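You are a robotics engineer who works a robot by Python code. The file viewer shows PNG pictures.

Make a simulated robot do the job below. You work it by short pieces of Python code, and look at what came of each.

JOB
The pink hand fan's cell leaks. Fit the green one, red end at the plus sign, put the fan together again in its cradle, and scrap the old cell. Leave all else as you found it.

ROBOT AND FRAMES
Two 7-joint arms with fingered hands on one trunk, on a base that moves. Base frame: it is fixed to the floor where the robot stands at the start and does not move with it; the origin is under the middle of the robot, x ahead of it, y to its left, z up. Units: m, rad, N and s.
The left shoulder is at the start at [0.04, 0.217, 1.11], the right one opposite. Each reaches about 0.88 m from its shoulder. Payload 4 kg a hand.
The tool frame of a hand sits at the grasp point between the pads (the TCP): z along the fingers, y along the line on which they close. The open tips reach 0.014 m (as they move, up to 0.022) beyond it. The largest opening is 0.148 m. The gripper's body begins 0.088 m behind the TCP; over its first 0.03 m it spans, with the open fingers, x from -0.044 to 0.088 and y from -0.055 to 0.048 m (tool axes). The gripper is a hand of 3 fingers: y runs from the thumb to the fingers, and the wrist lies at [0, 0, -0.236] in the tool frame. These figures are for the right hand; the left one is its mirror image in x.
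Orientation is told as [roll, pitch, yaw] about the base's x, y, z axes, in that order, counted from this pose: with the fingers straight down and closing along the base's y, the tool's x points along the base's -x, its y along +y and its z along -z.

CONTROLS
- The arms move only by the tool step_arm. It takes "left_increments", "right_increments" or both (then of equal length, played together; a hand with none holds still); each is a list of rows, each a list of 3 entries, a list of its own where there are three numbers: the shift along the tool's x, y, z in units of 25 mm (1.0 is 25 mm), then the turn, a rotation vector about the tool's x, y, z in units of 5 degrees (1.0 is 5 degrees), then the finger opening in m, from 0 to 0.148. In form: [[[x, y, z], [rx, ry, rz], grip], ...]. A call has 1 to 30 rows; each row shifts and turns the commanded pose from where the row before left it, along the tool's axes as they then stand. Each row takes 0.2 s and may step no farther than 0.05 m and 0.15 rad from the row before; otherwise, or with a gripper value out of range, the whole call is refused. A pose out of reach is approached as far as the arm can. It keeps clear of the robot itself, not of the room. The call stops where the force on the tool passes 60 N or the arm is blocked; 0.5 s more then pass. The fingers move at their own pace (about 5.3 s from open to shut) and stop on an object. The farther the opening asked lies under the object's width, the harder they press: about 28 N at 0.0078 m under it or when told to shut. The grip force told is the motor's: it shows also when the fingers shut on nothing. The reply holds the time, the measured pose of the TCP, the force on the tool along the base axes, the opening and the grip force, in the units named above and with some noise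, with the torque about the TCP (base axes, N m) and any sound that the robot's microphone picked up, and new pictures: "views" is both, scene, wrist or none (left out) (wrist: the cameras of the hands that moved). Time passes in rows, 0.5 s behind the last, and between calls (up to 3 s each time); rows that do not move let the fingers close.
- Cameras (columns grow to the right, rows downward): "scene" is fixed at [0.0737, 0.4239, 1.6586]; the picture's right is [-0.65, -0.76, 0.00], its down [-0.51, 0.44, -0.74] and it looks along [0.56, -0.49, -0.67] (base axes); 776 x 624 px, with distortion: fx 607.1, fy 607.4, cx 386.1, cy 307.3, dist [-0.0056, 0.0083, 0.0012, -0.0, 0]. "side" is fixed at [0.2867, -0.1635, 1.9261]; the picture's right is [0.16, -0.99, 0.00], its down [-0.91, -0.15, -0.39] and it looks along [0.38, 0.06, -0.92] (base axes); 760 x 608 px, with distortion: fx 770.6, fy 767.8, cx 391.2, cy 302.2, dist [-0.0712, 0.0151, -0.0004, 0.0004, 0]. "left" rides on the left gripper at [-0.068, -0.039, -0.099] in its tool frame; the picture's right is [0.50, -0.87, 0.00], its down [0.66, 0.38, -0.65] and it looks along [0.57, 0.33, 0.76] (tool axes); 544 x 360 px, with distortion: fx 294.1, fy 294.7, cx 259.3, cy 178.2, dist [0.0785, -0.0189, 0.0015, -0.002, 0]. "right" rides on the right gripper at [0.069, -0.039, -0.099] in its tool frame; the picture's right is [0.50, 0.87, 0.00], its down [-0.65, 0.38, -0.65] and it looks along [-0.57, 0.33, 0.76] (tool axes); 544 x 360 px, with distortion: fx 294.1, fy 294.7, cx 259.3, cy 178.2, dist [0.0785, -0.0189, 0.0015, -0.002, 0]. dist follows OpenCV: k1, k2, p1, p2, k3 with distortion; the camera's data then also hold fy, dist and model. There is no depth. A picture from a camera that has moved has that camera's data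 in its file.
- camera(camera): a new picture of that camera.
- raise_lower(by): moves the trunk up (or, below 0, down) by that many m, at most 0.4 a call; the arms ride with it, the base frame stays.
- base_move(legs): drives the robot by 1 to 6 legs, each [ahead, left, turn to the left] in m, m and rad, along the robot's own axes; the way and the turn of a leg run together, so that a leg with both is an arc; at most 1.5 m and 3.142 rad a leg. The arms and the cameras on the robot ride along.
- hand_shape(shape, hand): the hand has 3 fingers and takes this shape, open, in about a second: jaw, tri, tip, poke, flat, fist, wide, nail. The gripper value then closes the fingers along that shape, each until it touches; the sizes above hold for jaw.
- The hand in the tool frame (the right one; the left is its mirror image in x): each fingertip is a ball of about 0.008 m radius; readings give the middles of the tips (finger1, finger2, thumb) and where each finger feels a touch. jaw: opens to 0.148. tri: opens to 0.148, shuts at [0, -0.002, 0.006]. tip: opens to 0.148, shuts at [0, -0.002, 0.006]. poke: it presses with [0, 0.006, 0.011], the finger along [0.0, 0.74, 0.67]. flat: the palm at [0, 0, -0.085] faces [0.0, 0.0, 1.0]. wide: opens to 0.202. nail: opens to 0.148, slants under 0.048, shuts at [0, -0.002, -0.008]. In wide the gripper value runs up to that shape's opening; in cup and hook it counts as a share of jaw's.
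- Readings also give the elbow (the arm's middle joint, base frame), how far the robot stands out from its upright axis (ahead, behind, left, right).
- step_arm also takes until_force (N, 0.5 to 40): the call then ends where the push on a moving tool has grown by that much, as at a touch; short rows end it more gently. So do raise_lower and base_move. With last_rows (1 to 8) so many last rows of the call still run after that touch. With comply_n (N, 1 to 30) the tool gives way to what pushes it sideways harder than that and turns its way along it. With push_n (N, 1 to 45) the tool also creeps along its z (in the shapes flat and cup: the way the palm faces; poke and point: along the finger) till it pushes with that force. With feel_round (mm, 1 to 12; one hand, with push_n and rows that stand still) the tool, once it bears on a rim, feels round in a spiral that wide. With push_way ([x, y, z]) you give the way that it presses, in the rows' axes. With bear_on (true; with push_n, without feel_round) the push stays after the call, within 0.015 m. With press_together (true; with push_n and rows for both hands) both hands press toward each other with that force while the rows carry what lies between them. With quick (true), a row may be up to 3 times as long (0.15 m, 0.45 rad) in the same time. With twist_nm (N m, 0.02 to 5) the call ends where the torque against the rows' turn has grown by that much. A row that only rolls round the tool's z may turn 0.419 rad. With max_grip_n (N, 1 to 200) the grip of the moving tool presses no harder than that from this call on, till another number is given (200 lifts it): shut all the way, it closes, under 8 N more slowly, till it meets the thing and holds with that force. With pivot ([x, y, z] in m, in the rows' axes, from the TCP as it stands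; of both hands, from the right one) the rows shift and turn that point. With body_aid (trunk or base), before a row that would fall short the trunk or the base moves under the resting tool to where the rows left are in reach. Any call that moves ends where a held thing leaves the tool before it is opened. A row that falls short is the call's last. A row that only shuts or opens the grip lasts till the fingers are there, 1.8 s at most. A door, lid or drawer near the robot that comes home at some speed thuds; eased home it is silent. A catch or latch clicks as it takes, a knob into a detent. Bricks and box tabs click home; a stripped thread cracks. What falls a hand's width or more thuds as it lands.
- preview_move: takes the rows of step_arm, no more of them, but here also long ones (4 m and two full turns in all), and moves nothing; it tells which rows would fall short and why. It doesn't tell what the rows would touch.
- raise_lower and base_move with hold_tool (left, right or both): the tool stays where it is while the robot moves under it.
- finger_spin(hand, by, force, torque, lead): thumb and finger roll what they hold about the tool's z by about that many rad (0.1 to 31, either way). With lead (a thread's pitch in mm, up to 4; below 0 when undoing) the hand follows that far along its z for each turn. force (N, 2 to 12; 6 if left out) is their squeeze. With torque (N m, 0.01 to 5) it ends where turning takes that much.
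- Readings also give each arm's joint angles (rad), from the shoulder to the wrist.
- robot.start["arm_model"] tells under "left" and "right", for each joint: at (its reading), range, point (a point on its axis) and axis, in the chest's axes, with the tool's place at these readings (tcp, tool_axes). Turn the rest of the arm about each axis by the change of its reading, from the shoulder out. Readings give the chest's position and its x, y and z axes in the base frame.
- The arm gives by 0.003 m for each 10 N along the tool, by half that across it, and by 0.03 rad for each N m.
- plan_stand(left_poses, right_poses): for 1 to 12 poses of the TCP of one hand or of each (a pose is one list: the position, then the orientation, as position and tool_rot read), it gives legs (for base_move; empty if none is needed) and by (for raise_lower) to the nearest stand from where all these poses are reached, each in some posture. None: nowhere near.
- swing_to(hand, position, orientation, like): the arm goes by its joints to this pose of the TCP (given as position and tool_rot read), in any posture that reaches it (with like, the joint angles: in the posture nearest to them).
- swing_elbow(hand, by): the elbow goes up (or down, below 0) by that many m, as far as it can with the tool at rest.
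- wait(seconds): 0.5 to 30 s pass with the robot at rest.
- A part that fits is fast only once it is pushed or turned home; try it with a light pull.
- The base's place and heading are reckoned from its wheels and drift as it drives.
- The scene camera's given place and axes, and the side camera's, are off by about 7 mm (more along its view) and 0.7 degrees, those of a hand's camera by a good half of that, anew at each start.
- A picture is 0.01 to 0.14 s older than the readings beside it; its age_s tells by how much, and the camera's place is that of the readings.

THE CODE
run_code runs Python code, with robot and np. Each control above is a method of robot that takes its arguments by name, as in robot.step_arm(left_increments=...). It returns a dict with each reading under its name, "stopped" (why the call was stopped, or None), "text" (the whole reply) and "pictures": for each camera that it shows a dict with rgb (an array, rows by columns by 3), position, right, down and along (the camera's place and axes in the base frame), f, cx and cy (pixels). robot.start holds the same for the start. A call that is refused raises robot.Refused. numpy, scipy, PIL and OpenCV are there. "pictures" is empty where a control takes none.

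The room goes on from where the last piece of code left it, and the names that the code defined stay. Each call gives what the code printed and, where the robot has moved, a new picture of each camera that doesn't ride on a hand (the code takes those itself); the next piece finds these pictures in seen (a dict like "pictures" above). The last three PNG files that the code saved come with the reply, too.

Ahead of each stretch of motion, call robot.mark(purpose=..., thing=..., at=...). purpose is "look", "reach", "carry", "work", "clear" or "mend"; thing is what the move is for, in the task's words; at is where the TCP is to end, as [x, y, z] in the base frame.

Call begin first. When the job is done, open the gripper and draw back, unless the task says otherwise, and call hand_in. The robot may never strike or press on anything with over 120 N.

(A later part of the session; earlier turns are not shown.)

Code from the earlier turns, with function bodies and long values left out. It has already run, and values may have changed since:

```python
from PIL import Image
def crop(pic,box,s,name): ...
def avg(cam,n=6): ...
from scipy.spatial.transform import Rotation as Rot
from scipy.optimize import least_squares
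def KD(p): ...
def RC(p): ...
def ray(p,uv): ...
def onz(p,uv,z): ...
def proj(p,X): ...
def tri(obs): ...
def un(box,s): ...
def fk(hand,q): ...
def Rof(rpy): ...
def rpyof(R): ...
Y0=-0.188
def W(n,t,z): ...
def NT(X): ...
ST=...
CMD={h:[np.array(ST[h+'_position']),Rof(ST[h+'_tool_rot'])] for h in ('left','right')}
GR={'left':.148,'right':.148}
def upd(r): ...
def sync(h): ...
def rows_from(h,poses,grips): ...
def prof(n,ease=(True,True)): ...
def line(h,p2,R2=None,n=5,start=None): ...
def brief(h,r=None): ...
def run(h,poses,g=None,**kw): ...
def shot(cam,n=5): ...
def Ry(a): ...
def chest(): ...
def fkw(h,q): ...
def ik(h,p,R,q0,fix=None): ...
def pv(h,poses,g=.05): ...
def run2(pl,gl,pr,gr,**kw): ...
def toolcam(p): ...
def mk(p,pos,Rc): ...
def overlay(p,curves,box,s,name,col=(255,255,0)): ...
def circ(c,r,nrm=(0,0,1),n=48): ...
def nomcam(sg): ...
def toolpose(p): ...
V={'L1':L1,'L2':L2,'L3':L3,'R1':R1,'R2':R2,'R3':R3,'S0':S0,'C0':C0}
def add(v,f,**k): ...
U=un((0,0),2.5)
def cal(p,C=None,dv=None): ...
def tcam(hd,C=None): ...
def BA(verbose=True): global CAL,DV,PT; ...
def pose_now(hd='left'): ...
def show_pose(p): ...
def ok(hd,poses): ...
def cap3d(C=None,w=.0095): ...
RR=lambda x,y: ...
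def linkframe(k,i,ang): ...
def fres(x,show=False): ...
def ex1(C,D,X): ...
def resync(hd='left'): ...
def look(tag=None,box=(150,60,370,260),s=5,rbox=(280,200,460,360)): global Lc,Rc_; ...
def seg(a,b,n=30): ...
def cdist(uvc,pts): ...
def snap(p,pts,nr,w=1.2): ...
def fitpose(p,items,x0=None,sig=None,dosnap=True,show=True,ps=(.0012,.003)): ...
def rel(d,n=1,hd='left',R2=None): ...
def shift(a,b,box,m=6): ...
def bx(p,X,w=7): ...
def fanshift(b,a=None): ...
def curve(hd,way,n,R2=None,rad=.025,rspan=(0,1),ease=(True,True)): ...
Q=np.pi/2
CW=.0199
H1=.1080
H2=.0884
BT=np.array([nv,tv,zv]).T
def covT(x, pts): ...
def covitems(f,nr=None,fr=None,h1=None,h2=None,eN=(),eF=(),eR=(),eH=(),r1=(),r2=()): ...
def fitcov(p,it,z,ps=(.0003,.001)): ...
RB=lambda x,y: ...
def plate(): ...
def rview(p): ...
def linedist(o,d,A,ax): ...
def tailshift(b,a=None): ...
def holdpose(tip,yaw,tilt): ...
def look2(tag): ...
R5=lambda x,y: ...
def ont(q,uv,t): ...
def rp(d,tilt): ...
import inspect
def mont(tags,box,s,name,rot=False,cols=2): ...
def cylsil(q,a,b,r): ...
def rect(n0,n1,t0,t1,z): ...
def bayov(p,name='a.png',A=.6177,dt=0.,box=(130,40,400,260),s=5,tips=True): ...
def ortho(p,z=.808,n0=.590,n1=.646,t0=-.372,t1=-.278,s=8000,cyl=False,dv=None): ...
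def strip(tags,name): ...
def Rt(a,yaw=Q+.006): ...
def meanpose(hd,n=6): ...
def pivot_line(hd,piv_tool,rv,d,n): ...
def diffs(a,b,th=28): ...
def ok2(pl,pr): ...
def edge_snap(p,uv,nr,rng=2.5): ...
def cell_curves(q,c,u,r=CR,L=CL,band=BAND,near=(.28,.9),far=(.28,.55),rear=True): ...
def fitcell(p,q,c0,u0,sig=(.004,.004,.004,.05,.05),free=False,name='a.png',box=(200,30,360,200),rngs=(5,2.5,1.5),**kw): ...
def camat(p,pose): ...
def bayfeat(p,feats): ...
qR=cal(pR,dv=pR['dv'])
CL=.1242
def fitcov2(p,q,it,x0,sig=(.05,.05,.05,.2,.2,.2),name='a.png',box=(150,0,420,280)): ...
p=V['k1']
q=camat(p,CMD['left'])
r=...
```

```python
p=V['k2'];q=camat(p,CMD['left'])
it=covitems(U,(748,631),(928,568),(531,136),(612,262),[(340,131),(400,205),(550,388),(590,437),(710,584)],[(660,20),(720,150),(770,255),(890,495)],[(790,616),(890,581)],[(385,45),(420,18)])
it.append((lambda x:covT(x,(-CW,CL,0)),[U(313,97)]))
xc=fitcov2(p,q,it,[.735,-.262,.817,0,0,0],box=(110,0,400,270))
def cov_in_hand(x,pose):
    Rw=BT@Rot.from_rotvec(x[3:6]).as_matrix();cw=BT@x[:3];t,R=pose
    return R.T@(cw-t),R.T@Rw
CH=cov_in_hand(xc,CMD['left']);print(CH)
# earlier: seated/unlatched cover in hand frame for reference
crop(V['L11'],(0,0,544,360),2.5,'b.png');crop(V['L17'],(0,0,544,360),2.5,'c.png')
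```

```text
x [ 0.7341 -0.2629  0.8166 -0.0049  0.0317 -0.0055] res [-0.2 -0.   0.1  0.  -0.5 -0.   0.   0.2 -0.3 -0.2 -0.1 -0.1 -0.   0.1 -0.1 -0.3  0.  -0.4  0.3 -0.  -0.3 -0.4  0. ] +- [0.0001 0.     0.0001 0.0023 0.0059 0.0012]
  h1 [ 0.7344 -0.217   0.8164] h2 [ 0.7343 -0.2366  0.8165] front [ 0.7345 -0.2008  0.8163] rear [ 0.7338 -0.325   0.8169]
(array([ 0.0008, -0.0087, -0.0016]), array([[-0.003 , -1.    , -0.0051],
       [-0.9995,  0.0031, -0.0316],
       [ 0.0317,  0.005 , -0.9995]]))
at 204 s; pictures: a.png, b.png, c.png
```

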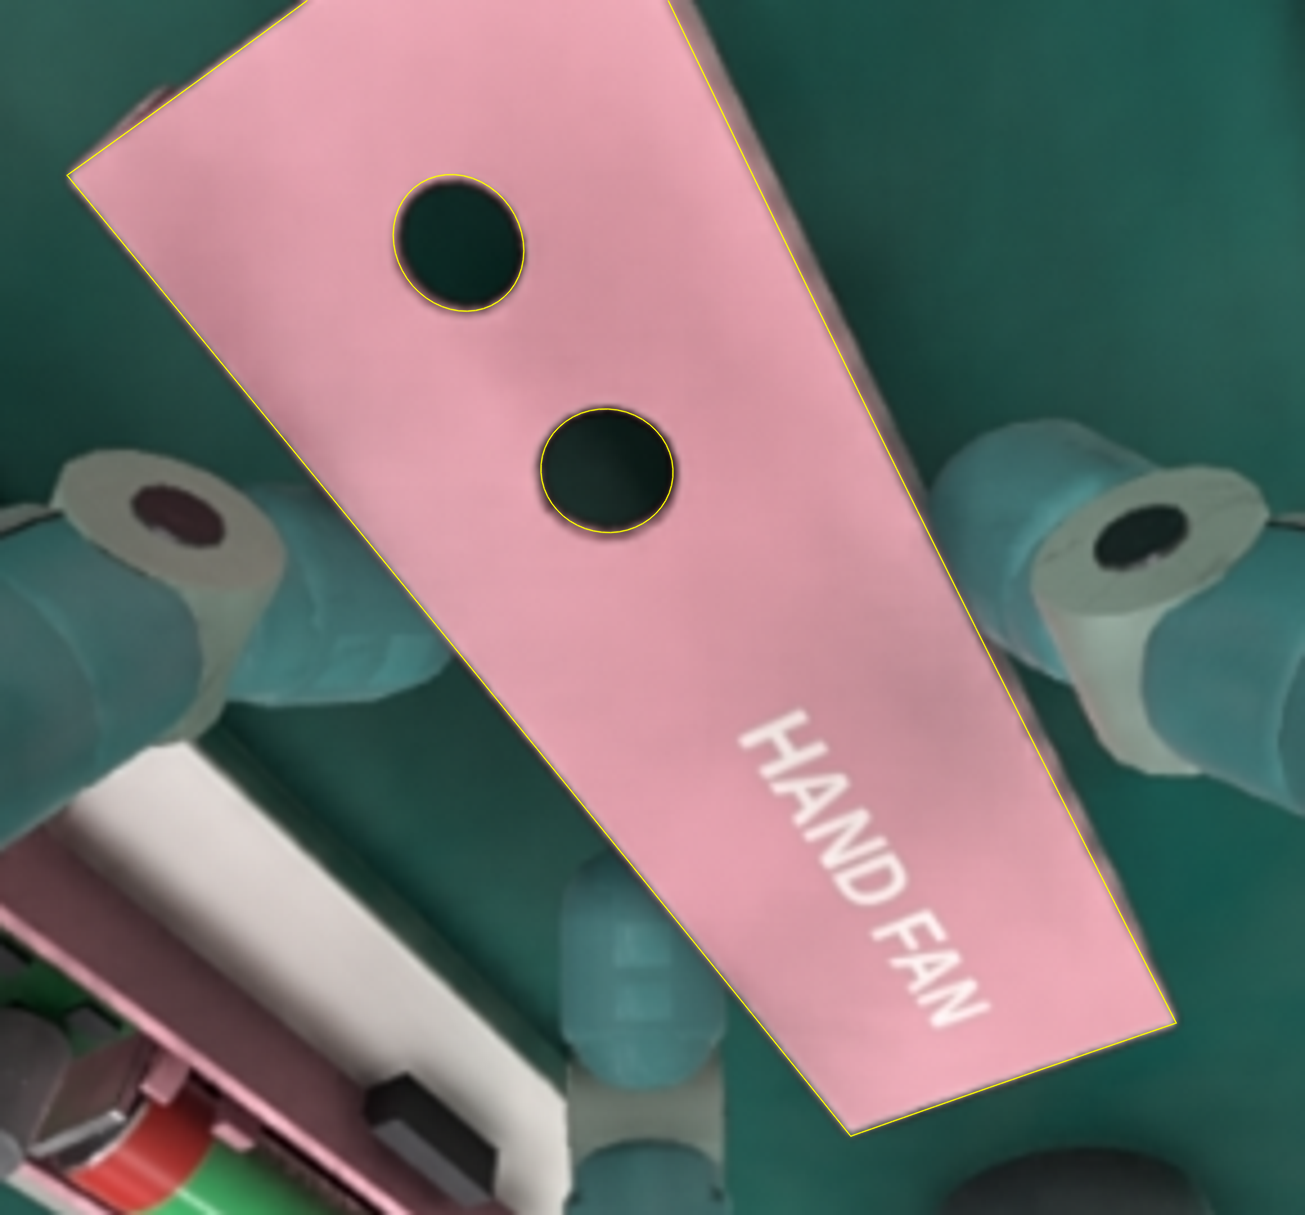

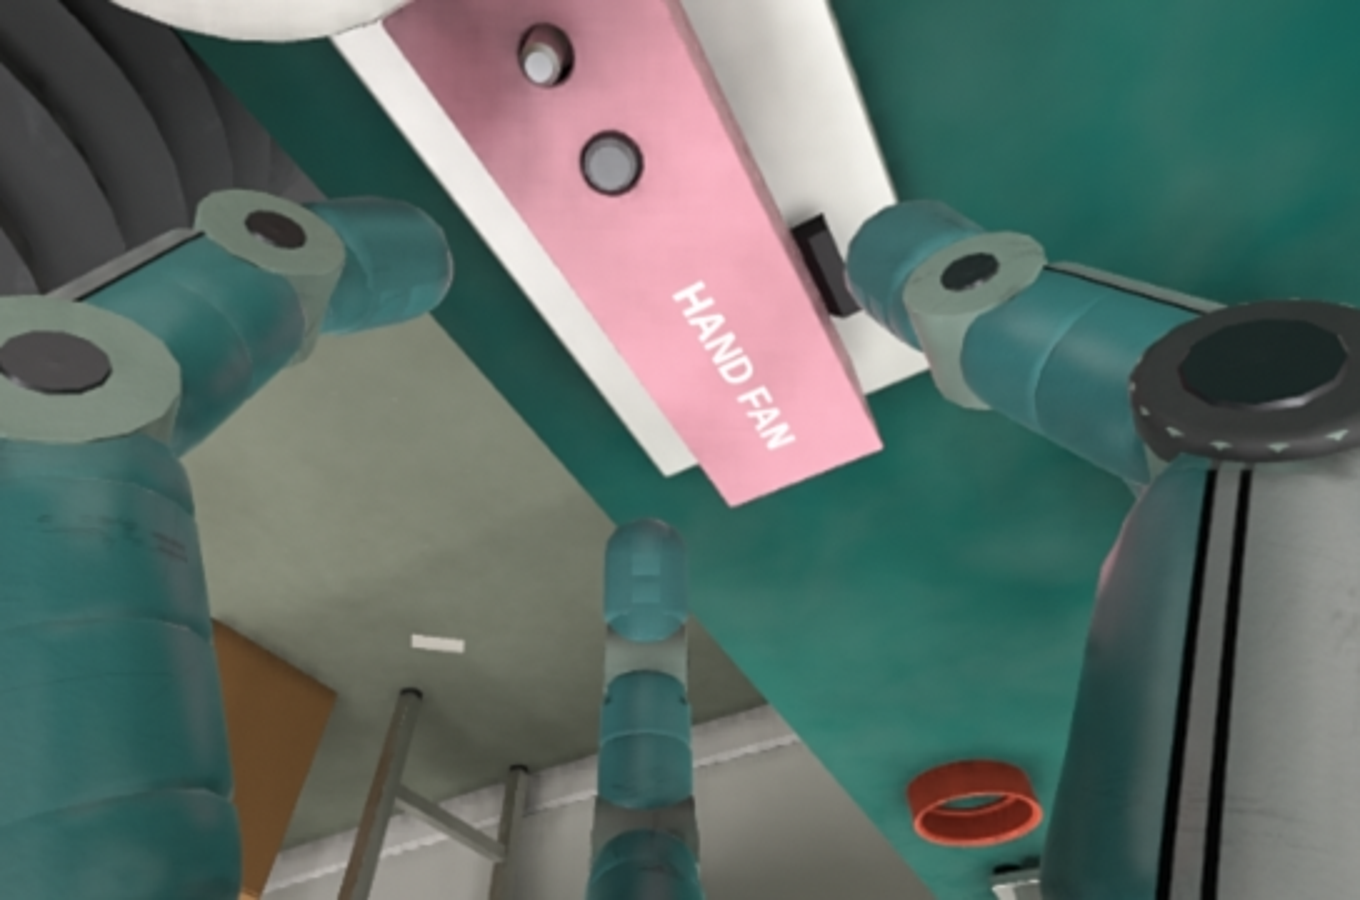

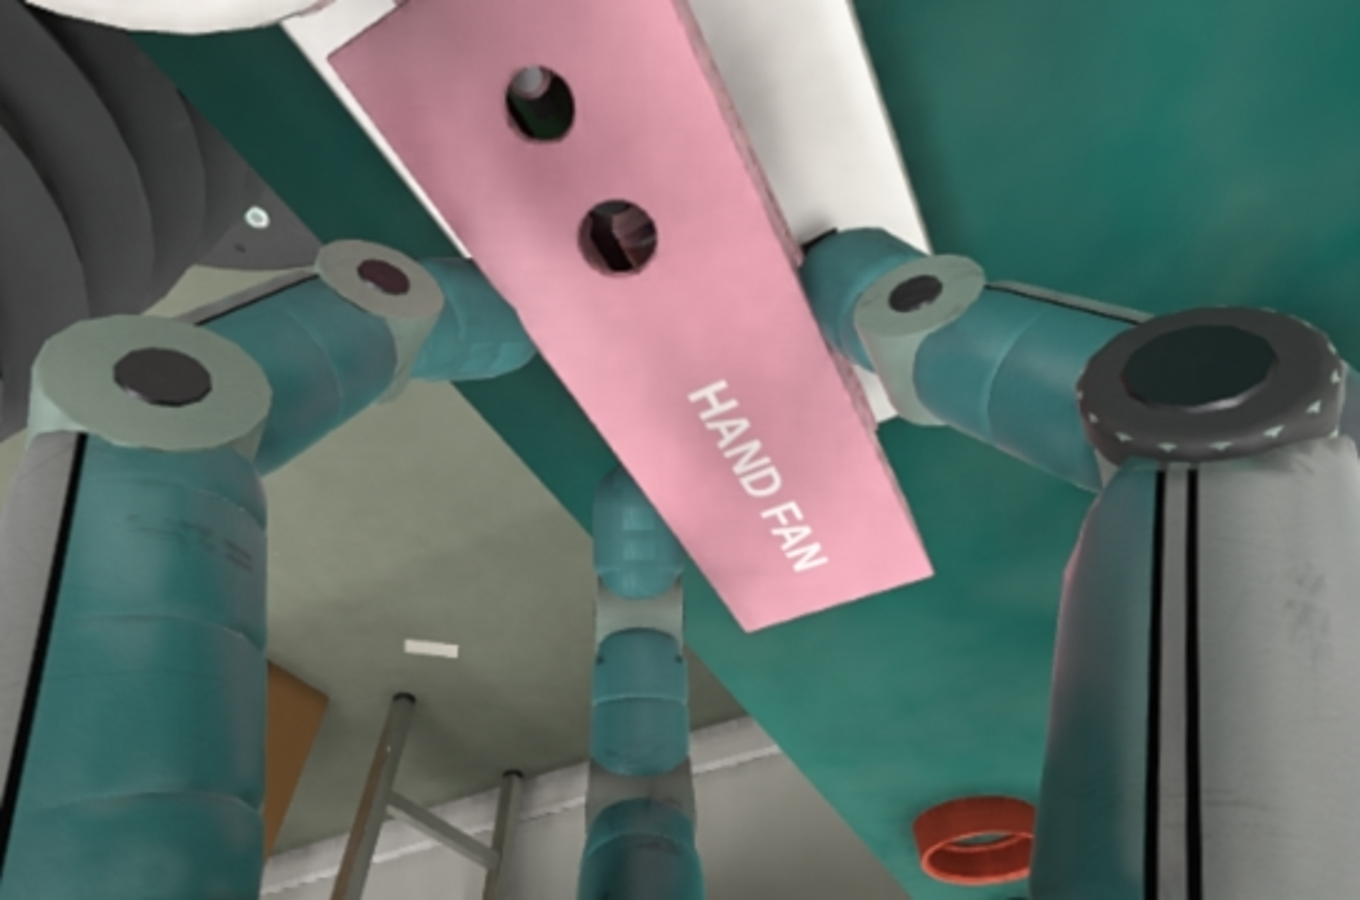

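```python
import inspect
Lc=shot('left');Rc_=shot('right');S=shot('side')
crop(Lc,(0,0,544,360),2.5,'a.png');crop(Rc_,(0,0,544,360),2.5,'b.png');crop(S,(0,0,760,608),1.7,'c.png')
brief('left');print(ST['left_fingertips'])
```

```text
left t 203.8 ntz [ 0.7245 -0.2628  0.8148] cmd [ 0.7255 -0.262   0.815 ] rot [0.004, 0.002, 1.37] F [ 0.1  0.8 -0.7] M [ 0.04 -0.03  0.01] w 0.0521 gf 8.1 stop None
[[-0.0233, 0.0167, 0.0034], [0.0223, 0.0168, 0.004], [0.0006, -0.0349, 0.0058]]
at 204 s; pictures: a.png, b.png, c.png
```

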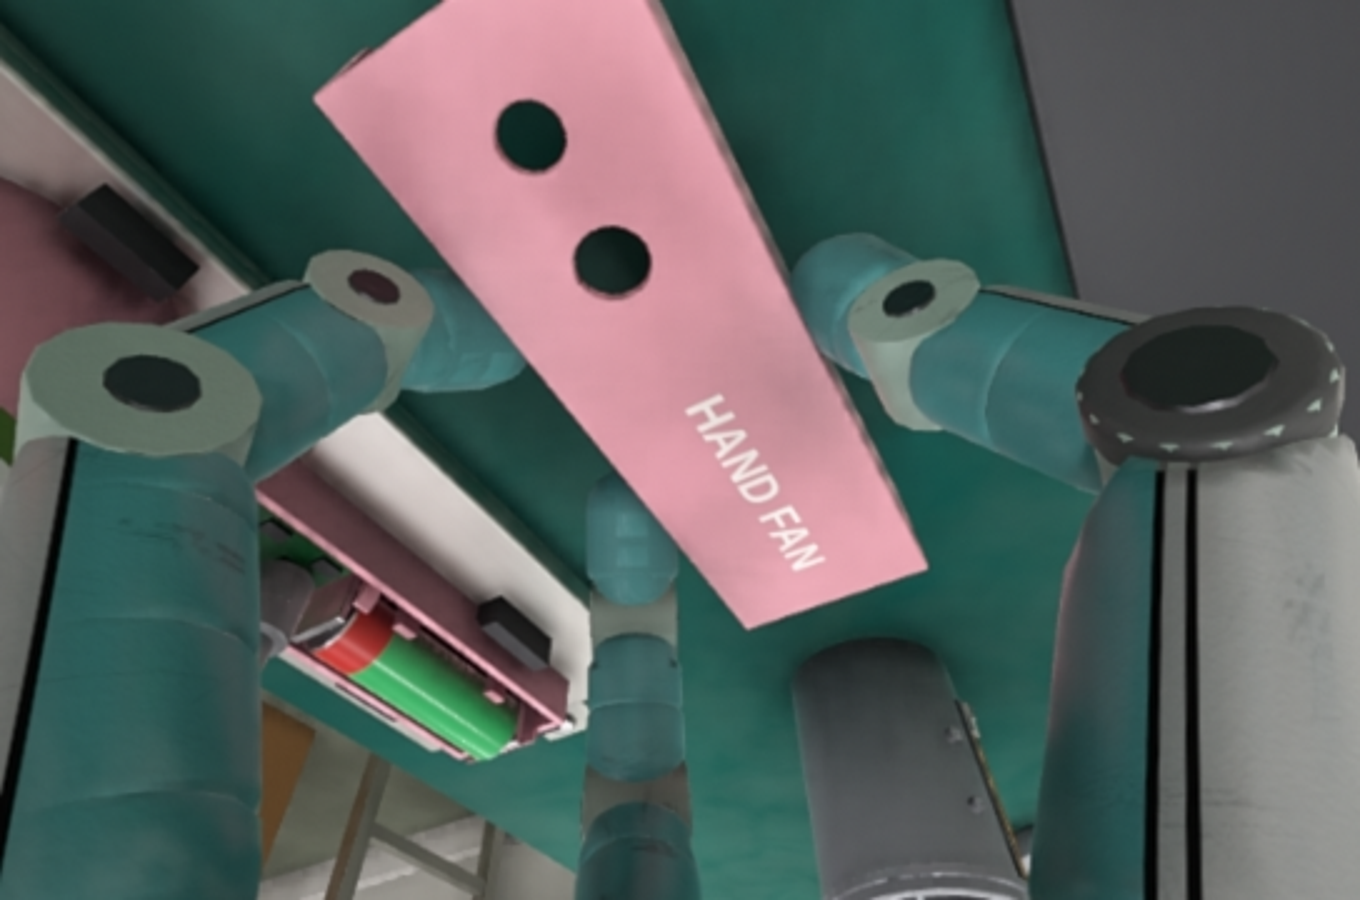

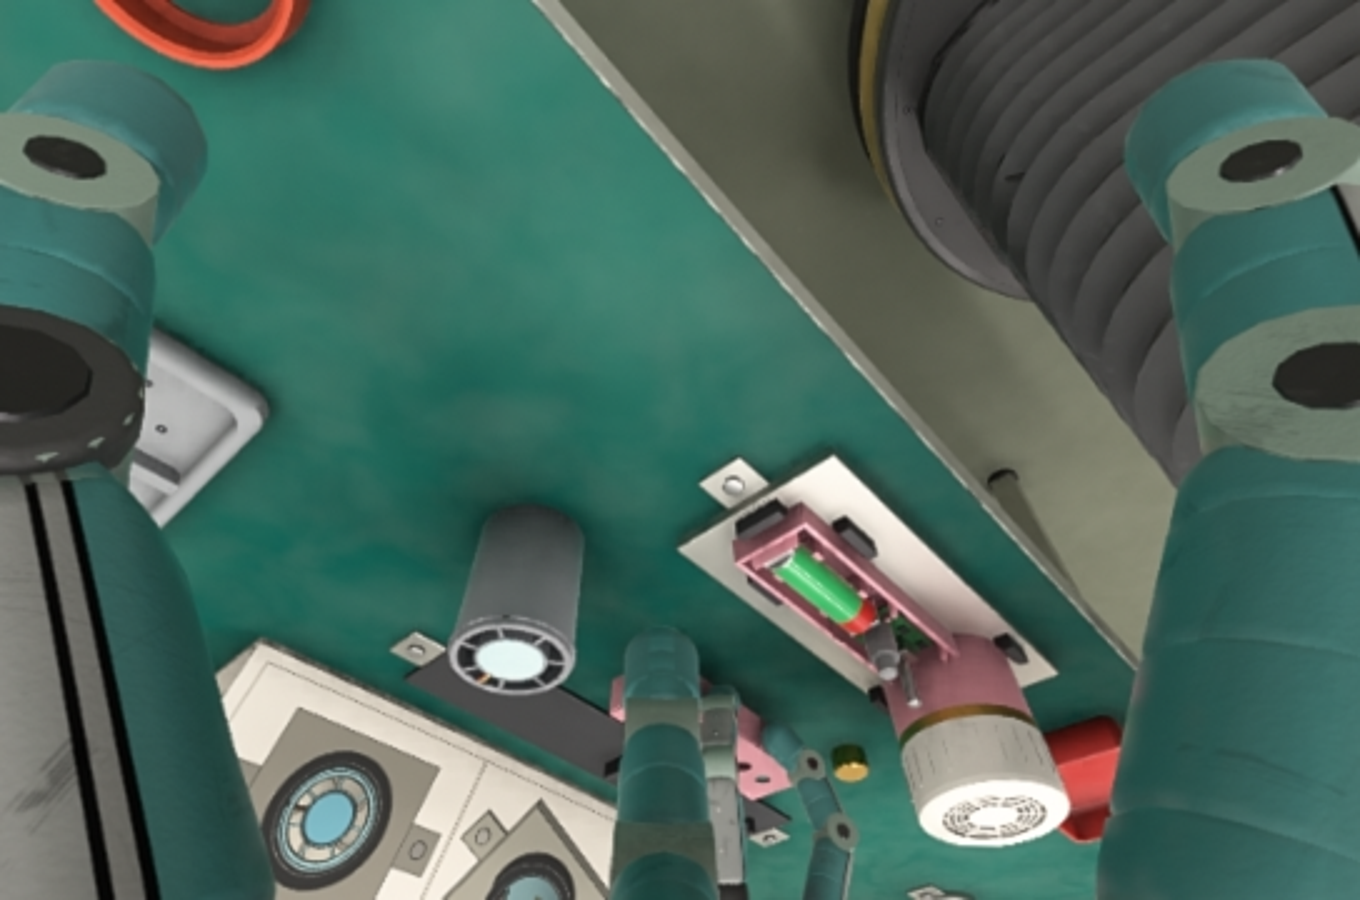

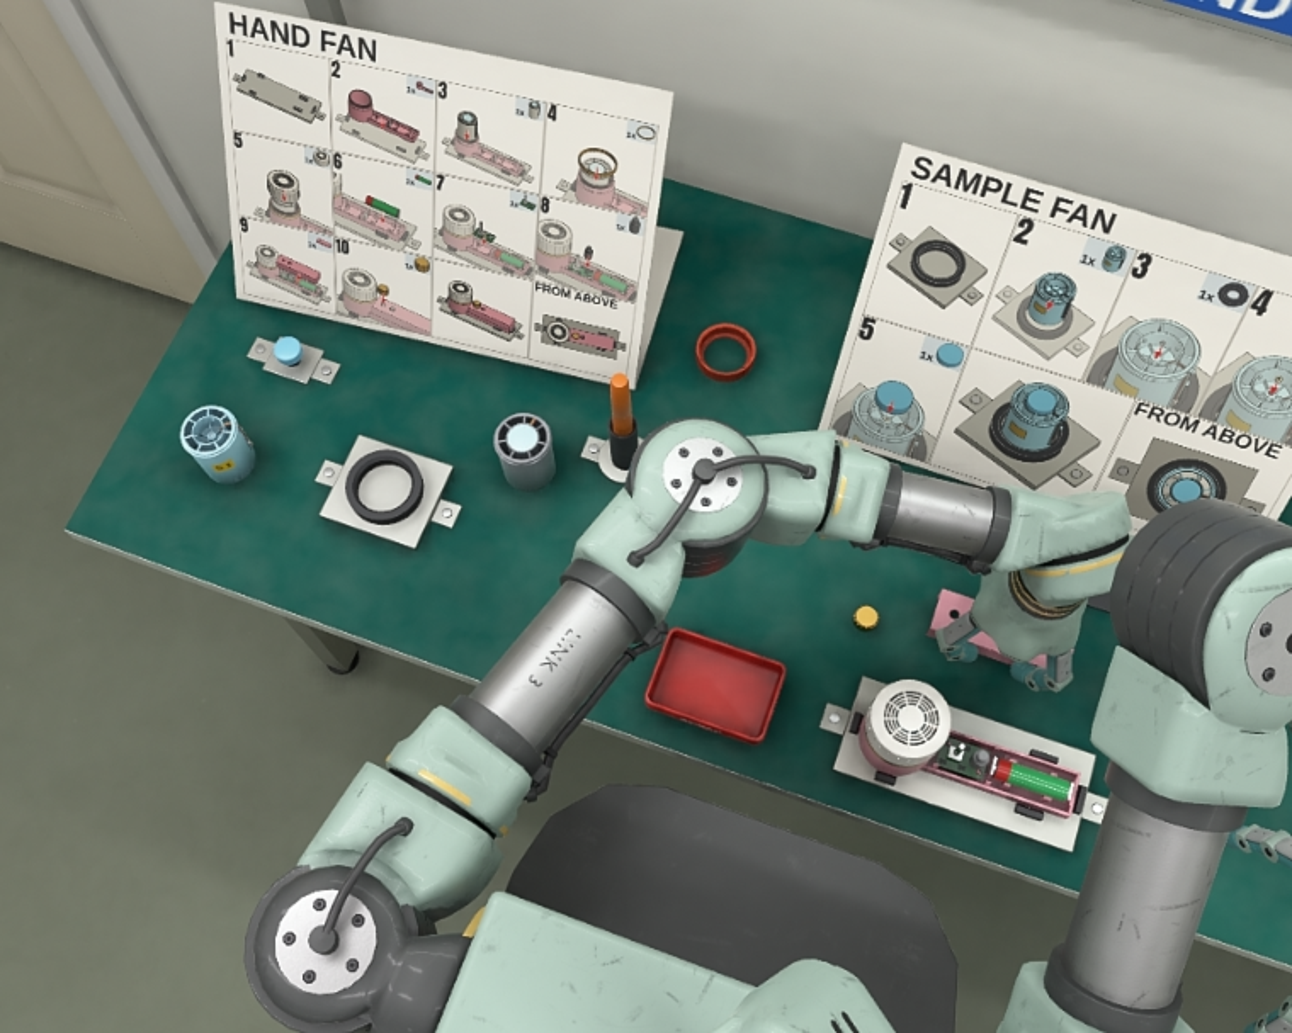

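```python
RCV=BT@CH[1].T
def tcp_for(c,R=None):
    R=RCV if R is None else R
    return W(*c)-R@CH[0]
print(NT(tcp_for((.618,-.3012,.856))),rpyof(RCV)-[0,0,Y0])
tg=tcp_for((.618,-.3012,.856))+W(.001,.0008,0)
robot.mark(purpose='carry',thing='cover of the pink hand fan',at=list(tcp_for((.618,-.2987,.8215))))
ps=ok('left',curve('left',[W(.715,-.306,.864),W(.65,-.305,.862),tg],13,RCV,rad=.03))
run('left',ps)
look('cv1',box=(100,0,444,300),s=4)
```

```text
[ 0.6094 -0.3004  0.8541] [-0.0316 -0.0051  1.5678]
left t 206.8 ntz [ 0.6087 -0.2998  0.8545] cmd [ 0.6104 -0.2996  0.8541] rot [-0.03, -0.003, 1.379] F [ 0.  -0.1 -1.3] M [ 0.03 -0.   -0.02] w 0.0521 gf 7.5 stop None
    {'left_touch': [[-0.0226, 0.0112, 0.0046], [0.0229, 0.0109, 0.0041], [0.0006, -0.0293, 0.0049]], "left joints allow a turn about the tool's z of": [4.363, -2.094]}
pose [ 0.609  -0.2993  0.8537] [-0.029  -0.0047  1.5692] cmd [ 0.6104 -0.2996  0.8541]
tips [[-0.0233, 0.0167, 0.0034], [0.0223, 0.0168, 0.004], [0.0006, -0.0349, 0.0058]]
at 207 s; pictures: scene, side, a.png, b.png
```

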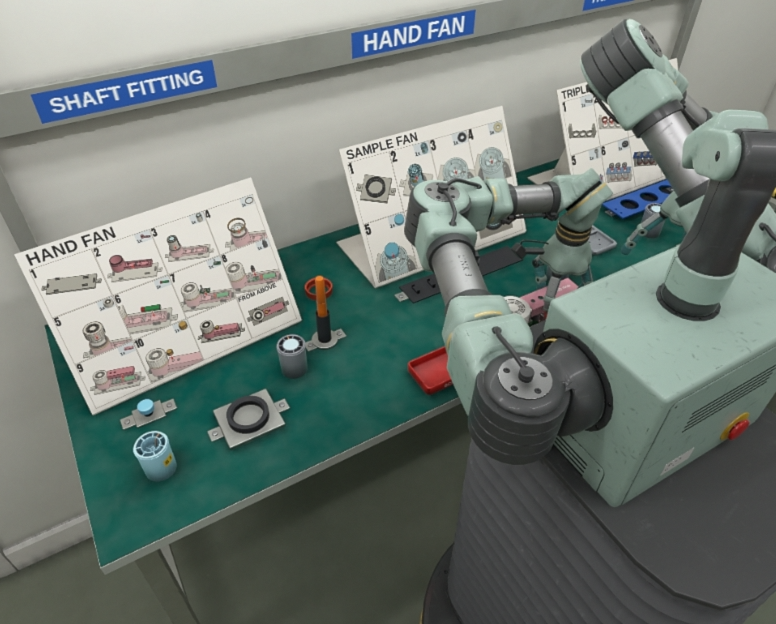

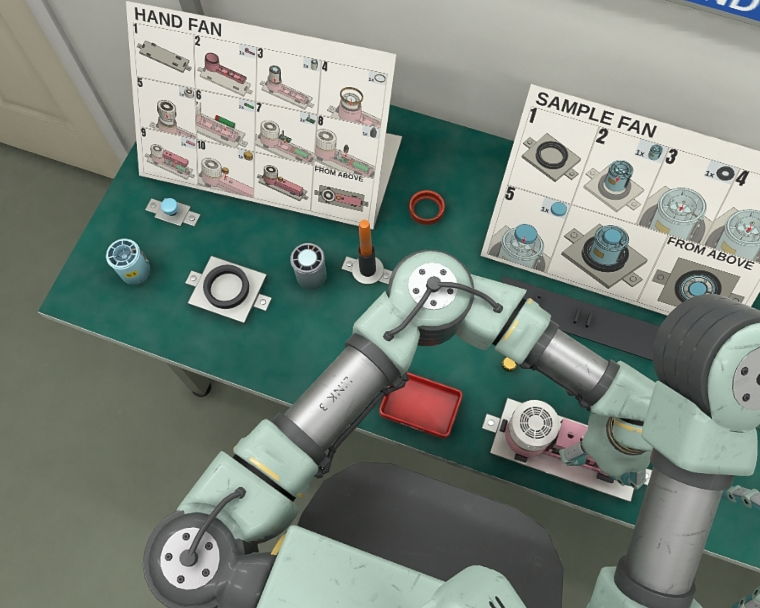

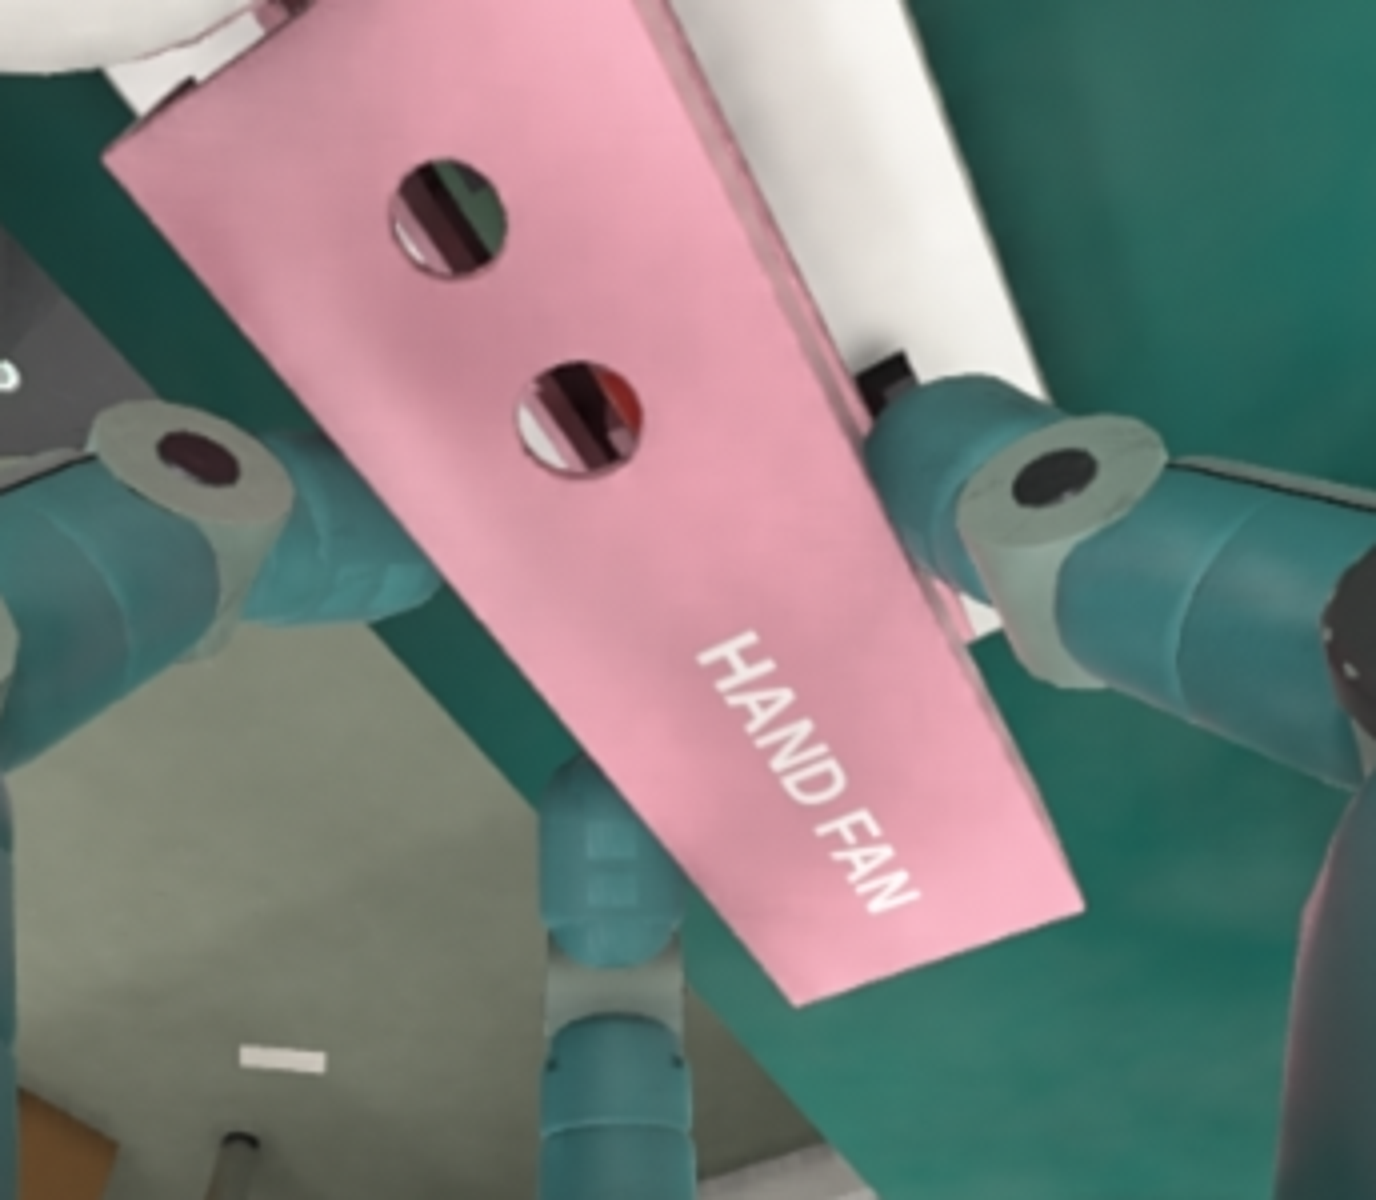

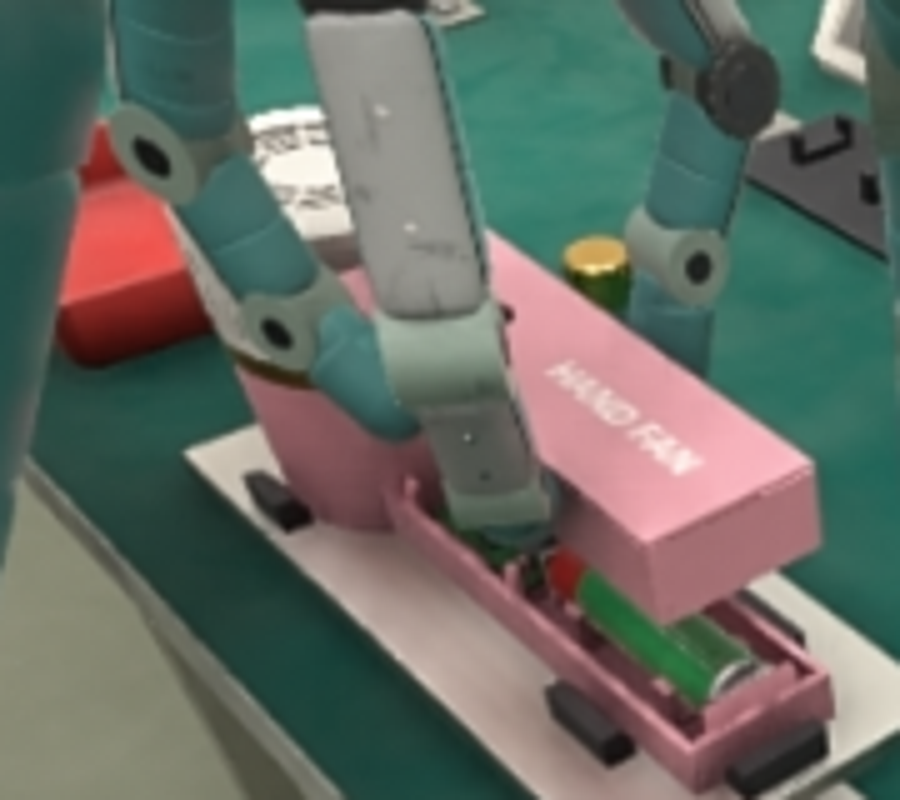

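```python
def Ub(x,y,rbox=(280,200,460,360),s=5): return np.array([rbox[2]-x/s-.5,rbox[3]-y/s-.5])
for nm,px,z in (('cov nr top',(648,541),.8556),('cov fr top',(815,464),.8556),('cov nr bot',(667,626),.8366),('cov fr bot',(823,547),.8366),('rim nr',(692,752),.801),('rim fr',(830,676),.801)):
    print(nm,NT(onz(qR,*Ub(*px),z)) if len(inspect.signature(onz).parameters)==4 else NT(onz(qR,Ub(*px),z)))
mp=meanpose('left',10)
def covx(pose):
    t,R=pose;c=t+R@CH[0];Rw=R@CH[1]
    return np.r_[NT(c),Rot.from_matrix(BT.T@Rw).as_rotvec()]
x=covx(mp);print(x,CW)
print(NT(covT(x,[(-CW,0,0),(CW,0,0),(0,H1,0),(0,H2,0),(0,CL,0)])))
im=Image.fromarray(Rc_['rgb']).crop((285,195,345,275)).rotate(180); im.resize((im.width*14,im.height*14),Image.BICUBIC).save('b.png')
```

```text
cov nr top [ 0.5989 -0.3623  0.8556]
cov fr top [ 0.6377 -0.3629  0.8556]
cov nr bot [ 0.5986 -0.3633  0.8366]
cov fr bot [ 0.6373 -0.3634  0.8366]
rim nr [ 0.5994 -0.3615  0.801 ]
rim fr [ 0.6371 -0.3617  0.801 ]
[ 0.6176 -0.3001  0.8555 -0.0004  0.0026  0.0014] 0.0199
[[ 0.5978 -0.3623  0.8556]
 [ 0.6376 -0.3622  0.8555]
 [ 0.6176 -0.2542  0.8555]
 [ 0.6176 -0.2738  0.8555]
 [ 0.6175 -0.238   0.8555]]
at 207 s; pictures: b.png
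```

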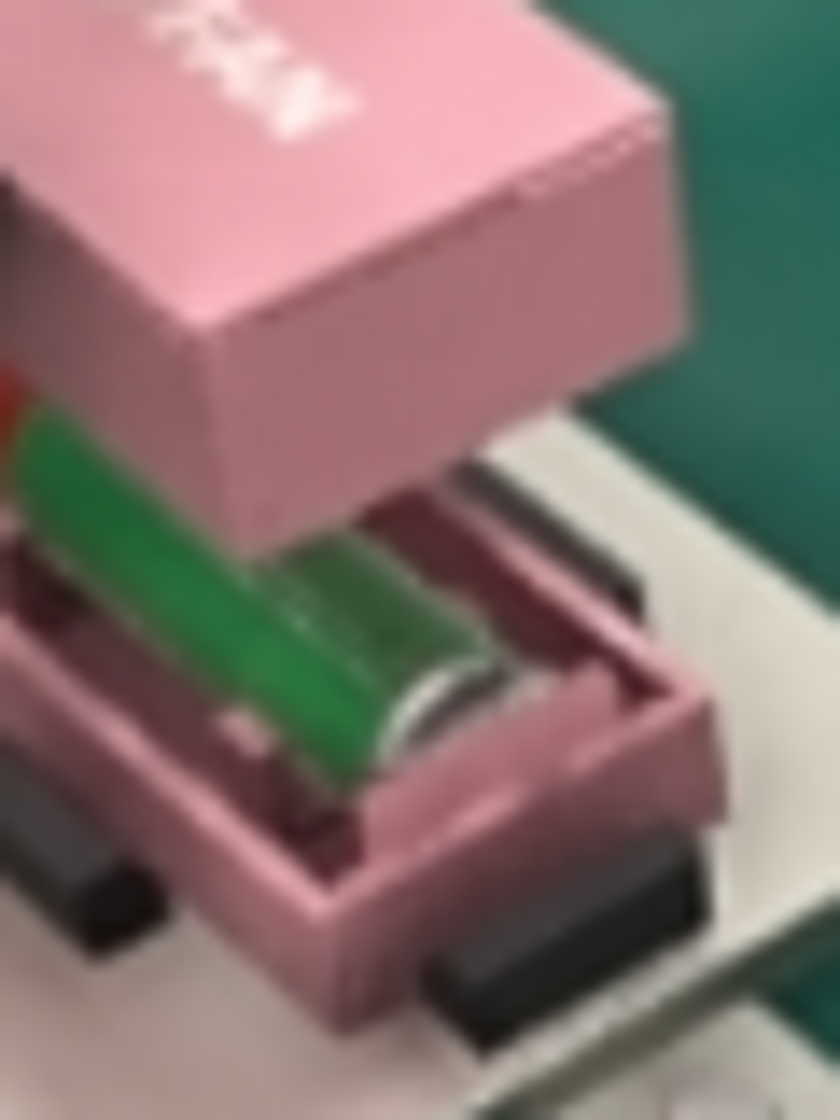

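```python
r=run('left',rel((0.0002,0,-.0235),6),until_force=3)
look('cv2',box=(100,0,380,280),s=5)
x=covx(meanpose('left',10));print(x)
```

```text
left t 208.5 ntz [ 0.6096 -0.2996  0.8314] cmd [ 0.6106 -0.2996  0.8306] rot [-0.028, -0.004, 1.381] F [ 0.1 -0.2 -0.4] M [ 0.01 -0.01  0.03] w 0.0521 gf 8.0 stop None
    {'left_touch': [[-0.0224, 0.0111, 0.0037], [0.023, 0.0106, 0.0037], [0.0001, -0.0278, 0.004]], "left joints allow a turn about the tool's z of": [4.363, -2.094]}
pose [ 0.61   -0.2993  0.8301] [-0.0283 -0.0056  1.5687] cmd [ 0.6106 -0.2996  0.8306]
tips [[-0.0233, 0.0167, 0.0034], [0.0223, 0.0168, 0.004], [0.0006, -0.0349, 0.0058]]
[ 0.6186 -0.3001  0.832   0.0005  0.0033  0.0009]
at 209 s; pictures: scene, side, a.png, b.png
```

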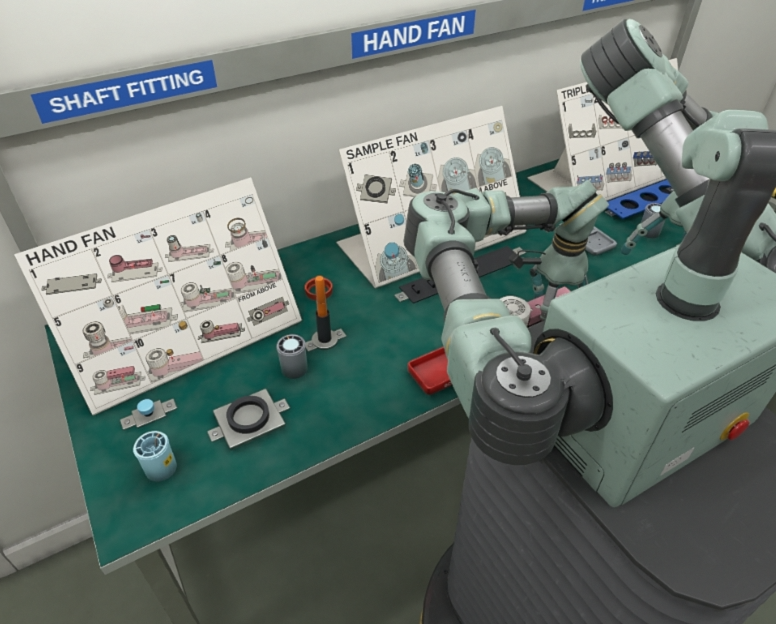

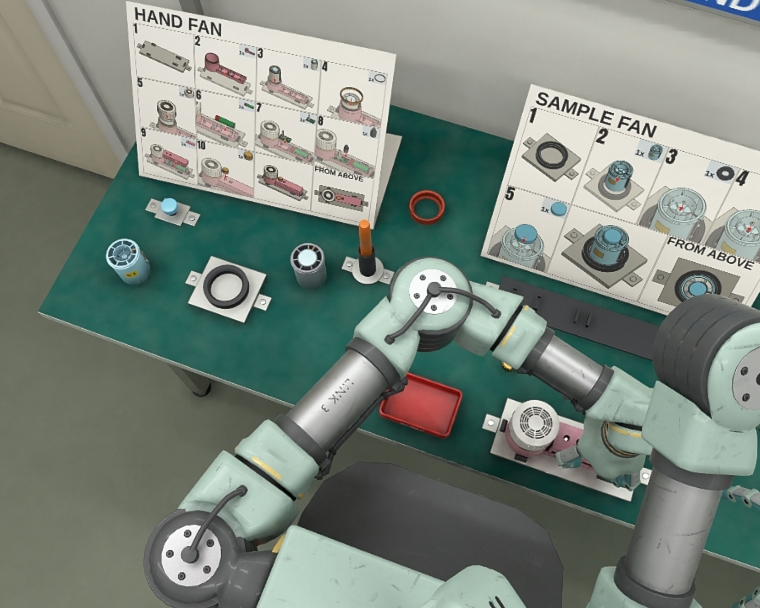

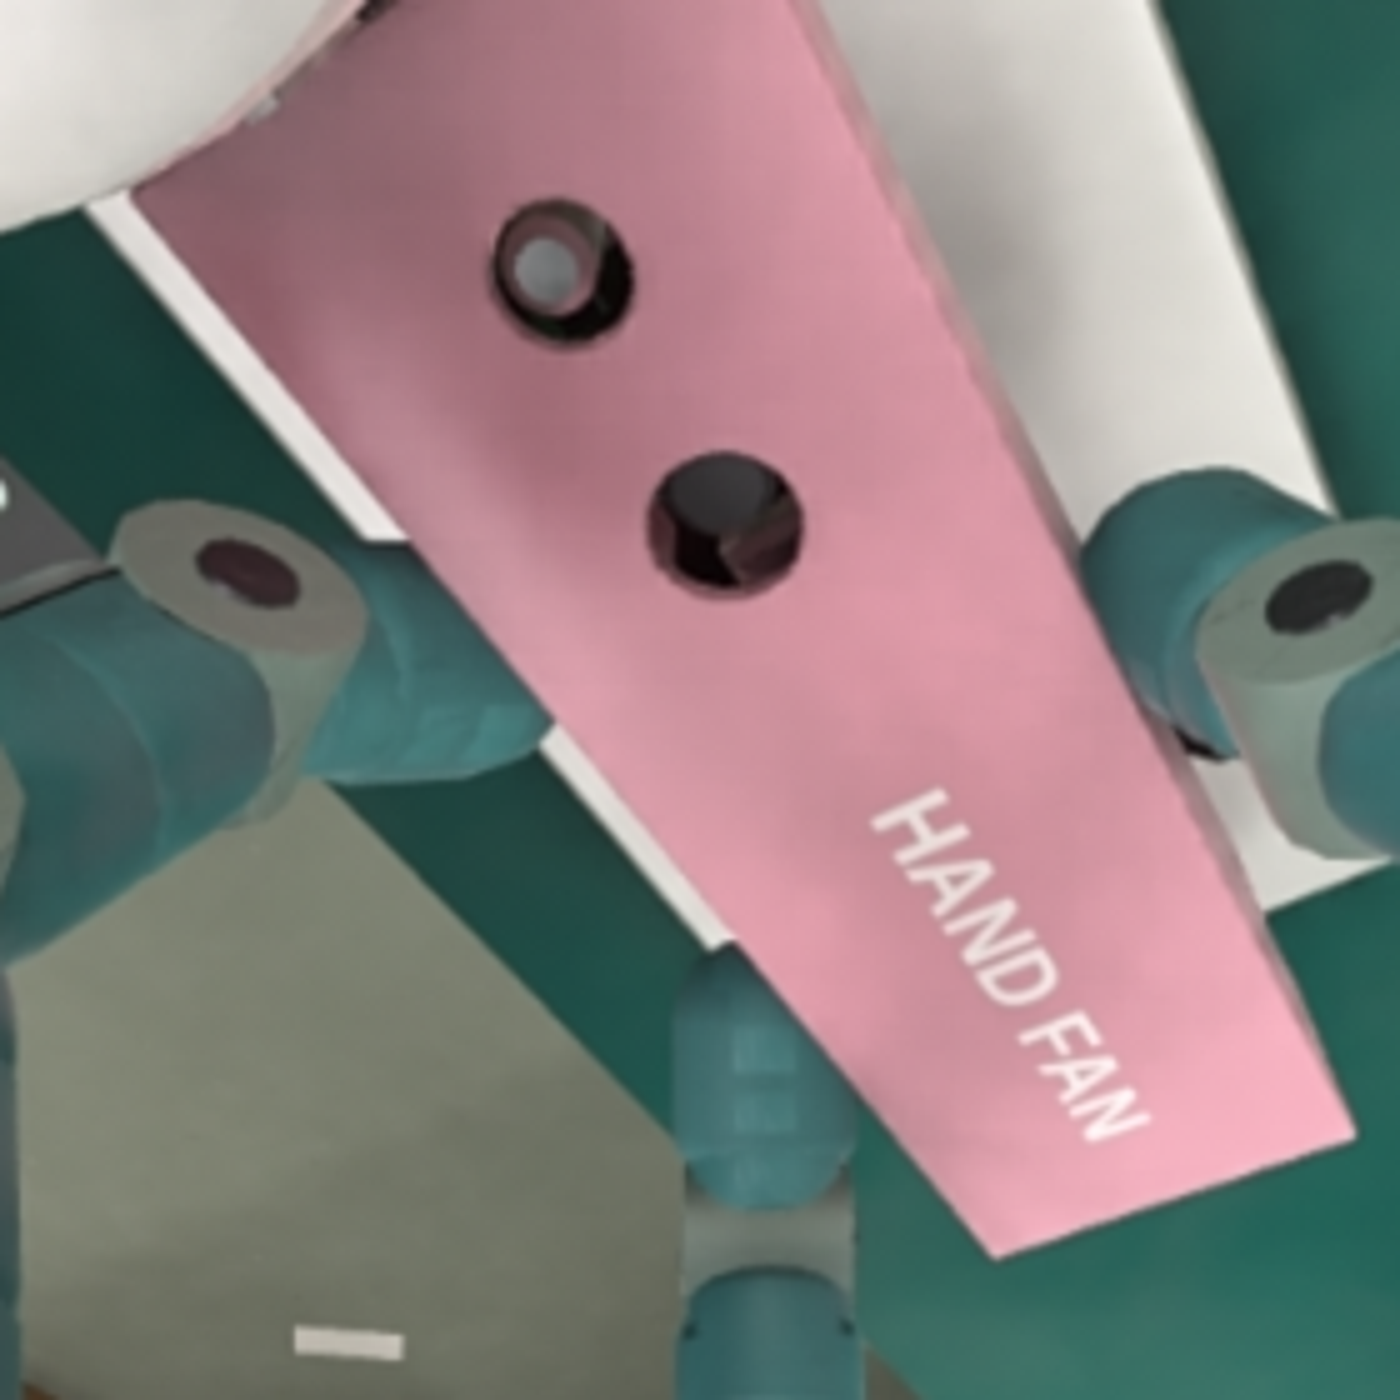

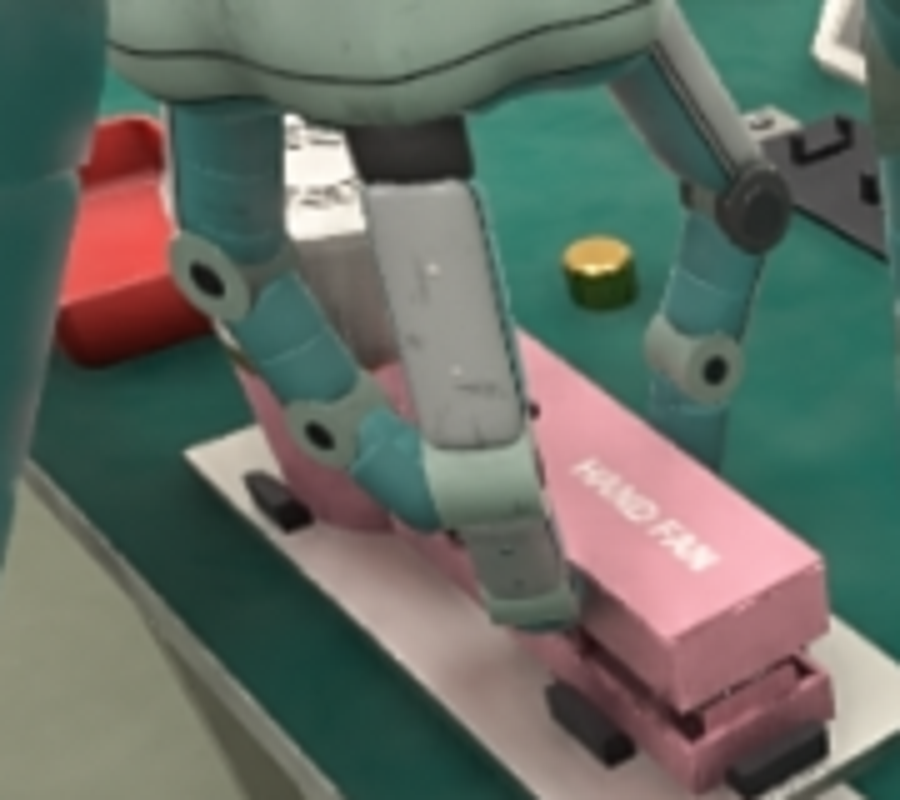

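```python
mp=meanpose('left',10);x=covx(mp);q=camat(Lc,mp);f5=un((100,0),5)
print('h1',NT(onz(q,f5(563,274),x[2])),'model',NT(covT(x,(0,H1,0))[0]))
print('h2',NT(onz(q,f5(726,526),x[2])),'model',NT(covT(x,(0,H2,0))[0]))
for z in (.828,.829,.830,.831): print('shaft',NT(onz(q,f5(546,270),z)))
for nm,px,z in (('cov nr top',(671,637),x[2]),('cov fr top',(824,562),x[2]),('cov nr bot',(685,711),x[2]-.019),('cov fr bot',(831,633),x[2]-.019),('rim nr',(692,752),.801),('rim fr',(830,676),.801)):
    print(nm,NT(onz(qR,Ub(*px),z)))
```

```text
h1 [ 0.6186 -0.2545  0.832 ] model [ 0.6185 -0.2542  0.832 ]
h2 [ 0.6186 -0.274   0.832 ] model [ 0.6185 -0.2738  0.832 ]
shaft [ 0.6168 -0.2545  0.828 ]
shaft [ 0.617  -0.2543  0.829 ]
shaft [ 0.6173 -0.2541  0.83  ]
shaft [ 0.6176 -0.2539  0.831 ]
cov nr top [ 0.6    -0.3614  0.832 ]
cov fr top [ 0.638  -0.3624  0.832 ]
cov nr bot [ 0.5995 -0.3619  0.813 ]
cov fr bot [ 0.6381 -0.3622  0.813 ]
rim nr [ 0.5994 -0.3615  0.801 ]
rim fr [ 0.6371 -0.3617  0.801 ]
at 209 s; pictures: none, as the robot has not moved
```

```python
R2=Rot.from_rotvec([0,0,.005]).as_matrix()@CMD['left'][1]
p0=CMD['left'][0]
ps=[(p0+W(-.0010,-.0003,-.001),R2),(p0+W(-.0011,-.0004,-.003),R2),(p0+W(-.0011,-.0003,-.005),R2),(p0+W(-.0011,.0002,-.0065),R2),(p0+W(-.0011,.0003,-.008),R2),(p0+W(-.0011,.0003,-.0095),R2),(p0+W(-.0011,.0003,-.011),R2),(p0+W(-.0011,.0003,-.012),R2)]
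r=run('left',ps,until_force=4)
look('cv3',box=(100,0,380,280),s=5)
x=covx(meanpose('left',10));print(x)
```

```text
left t 210.5 ntz [ 0.6072 -0.2998  0.8213] cmd [ 0.6095 -0.2993  0.8186] rot [-0.025, -0.005, 1.381] F [-0.7  0.9  2.2] M [0.01 0.02 0.03] w 0.052 gf 8.0 stop None
    {'left_touch': [[-0.0219, 0.0109, 0.0037], [0.0224, 0.0103, 0.0043], [-0.0002, -0.029, 0.005]], "left joints allow a turn about the tool's z of": [4.363, -2.094]}
pose [ 0.6085 -0.3003  0.8189] [-0.0255 -0.0056  1.5705] cmd [ 0.6095 -0.2993  0.8186]
tips [[-0.0224, 0.0168, 0.0039], [0.0223, 0.0168, 0.004], [0.0003, -0.0348, 0.0045]]
[ 0.6171 -0.3012  0.8208  0.0005  0.0061  0.0027]
at 211 s; pictures: scene, side, a.png, b.png
```

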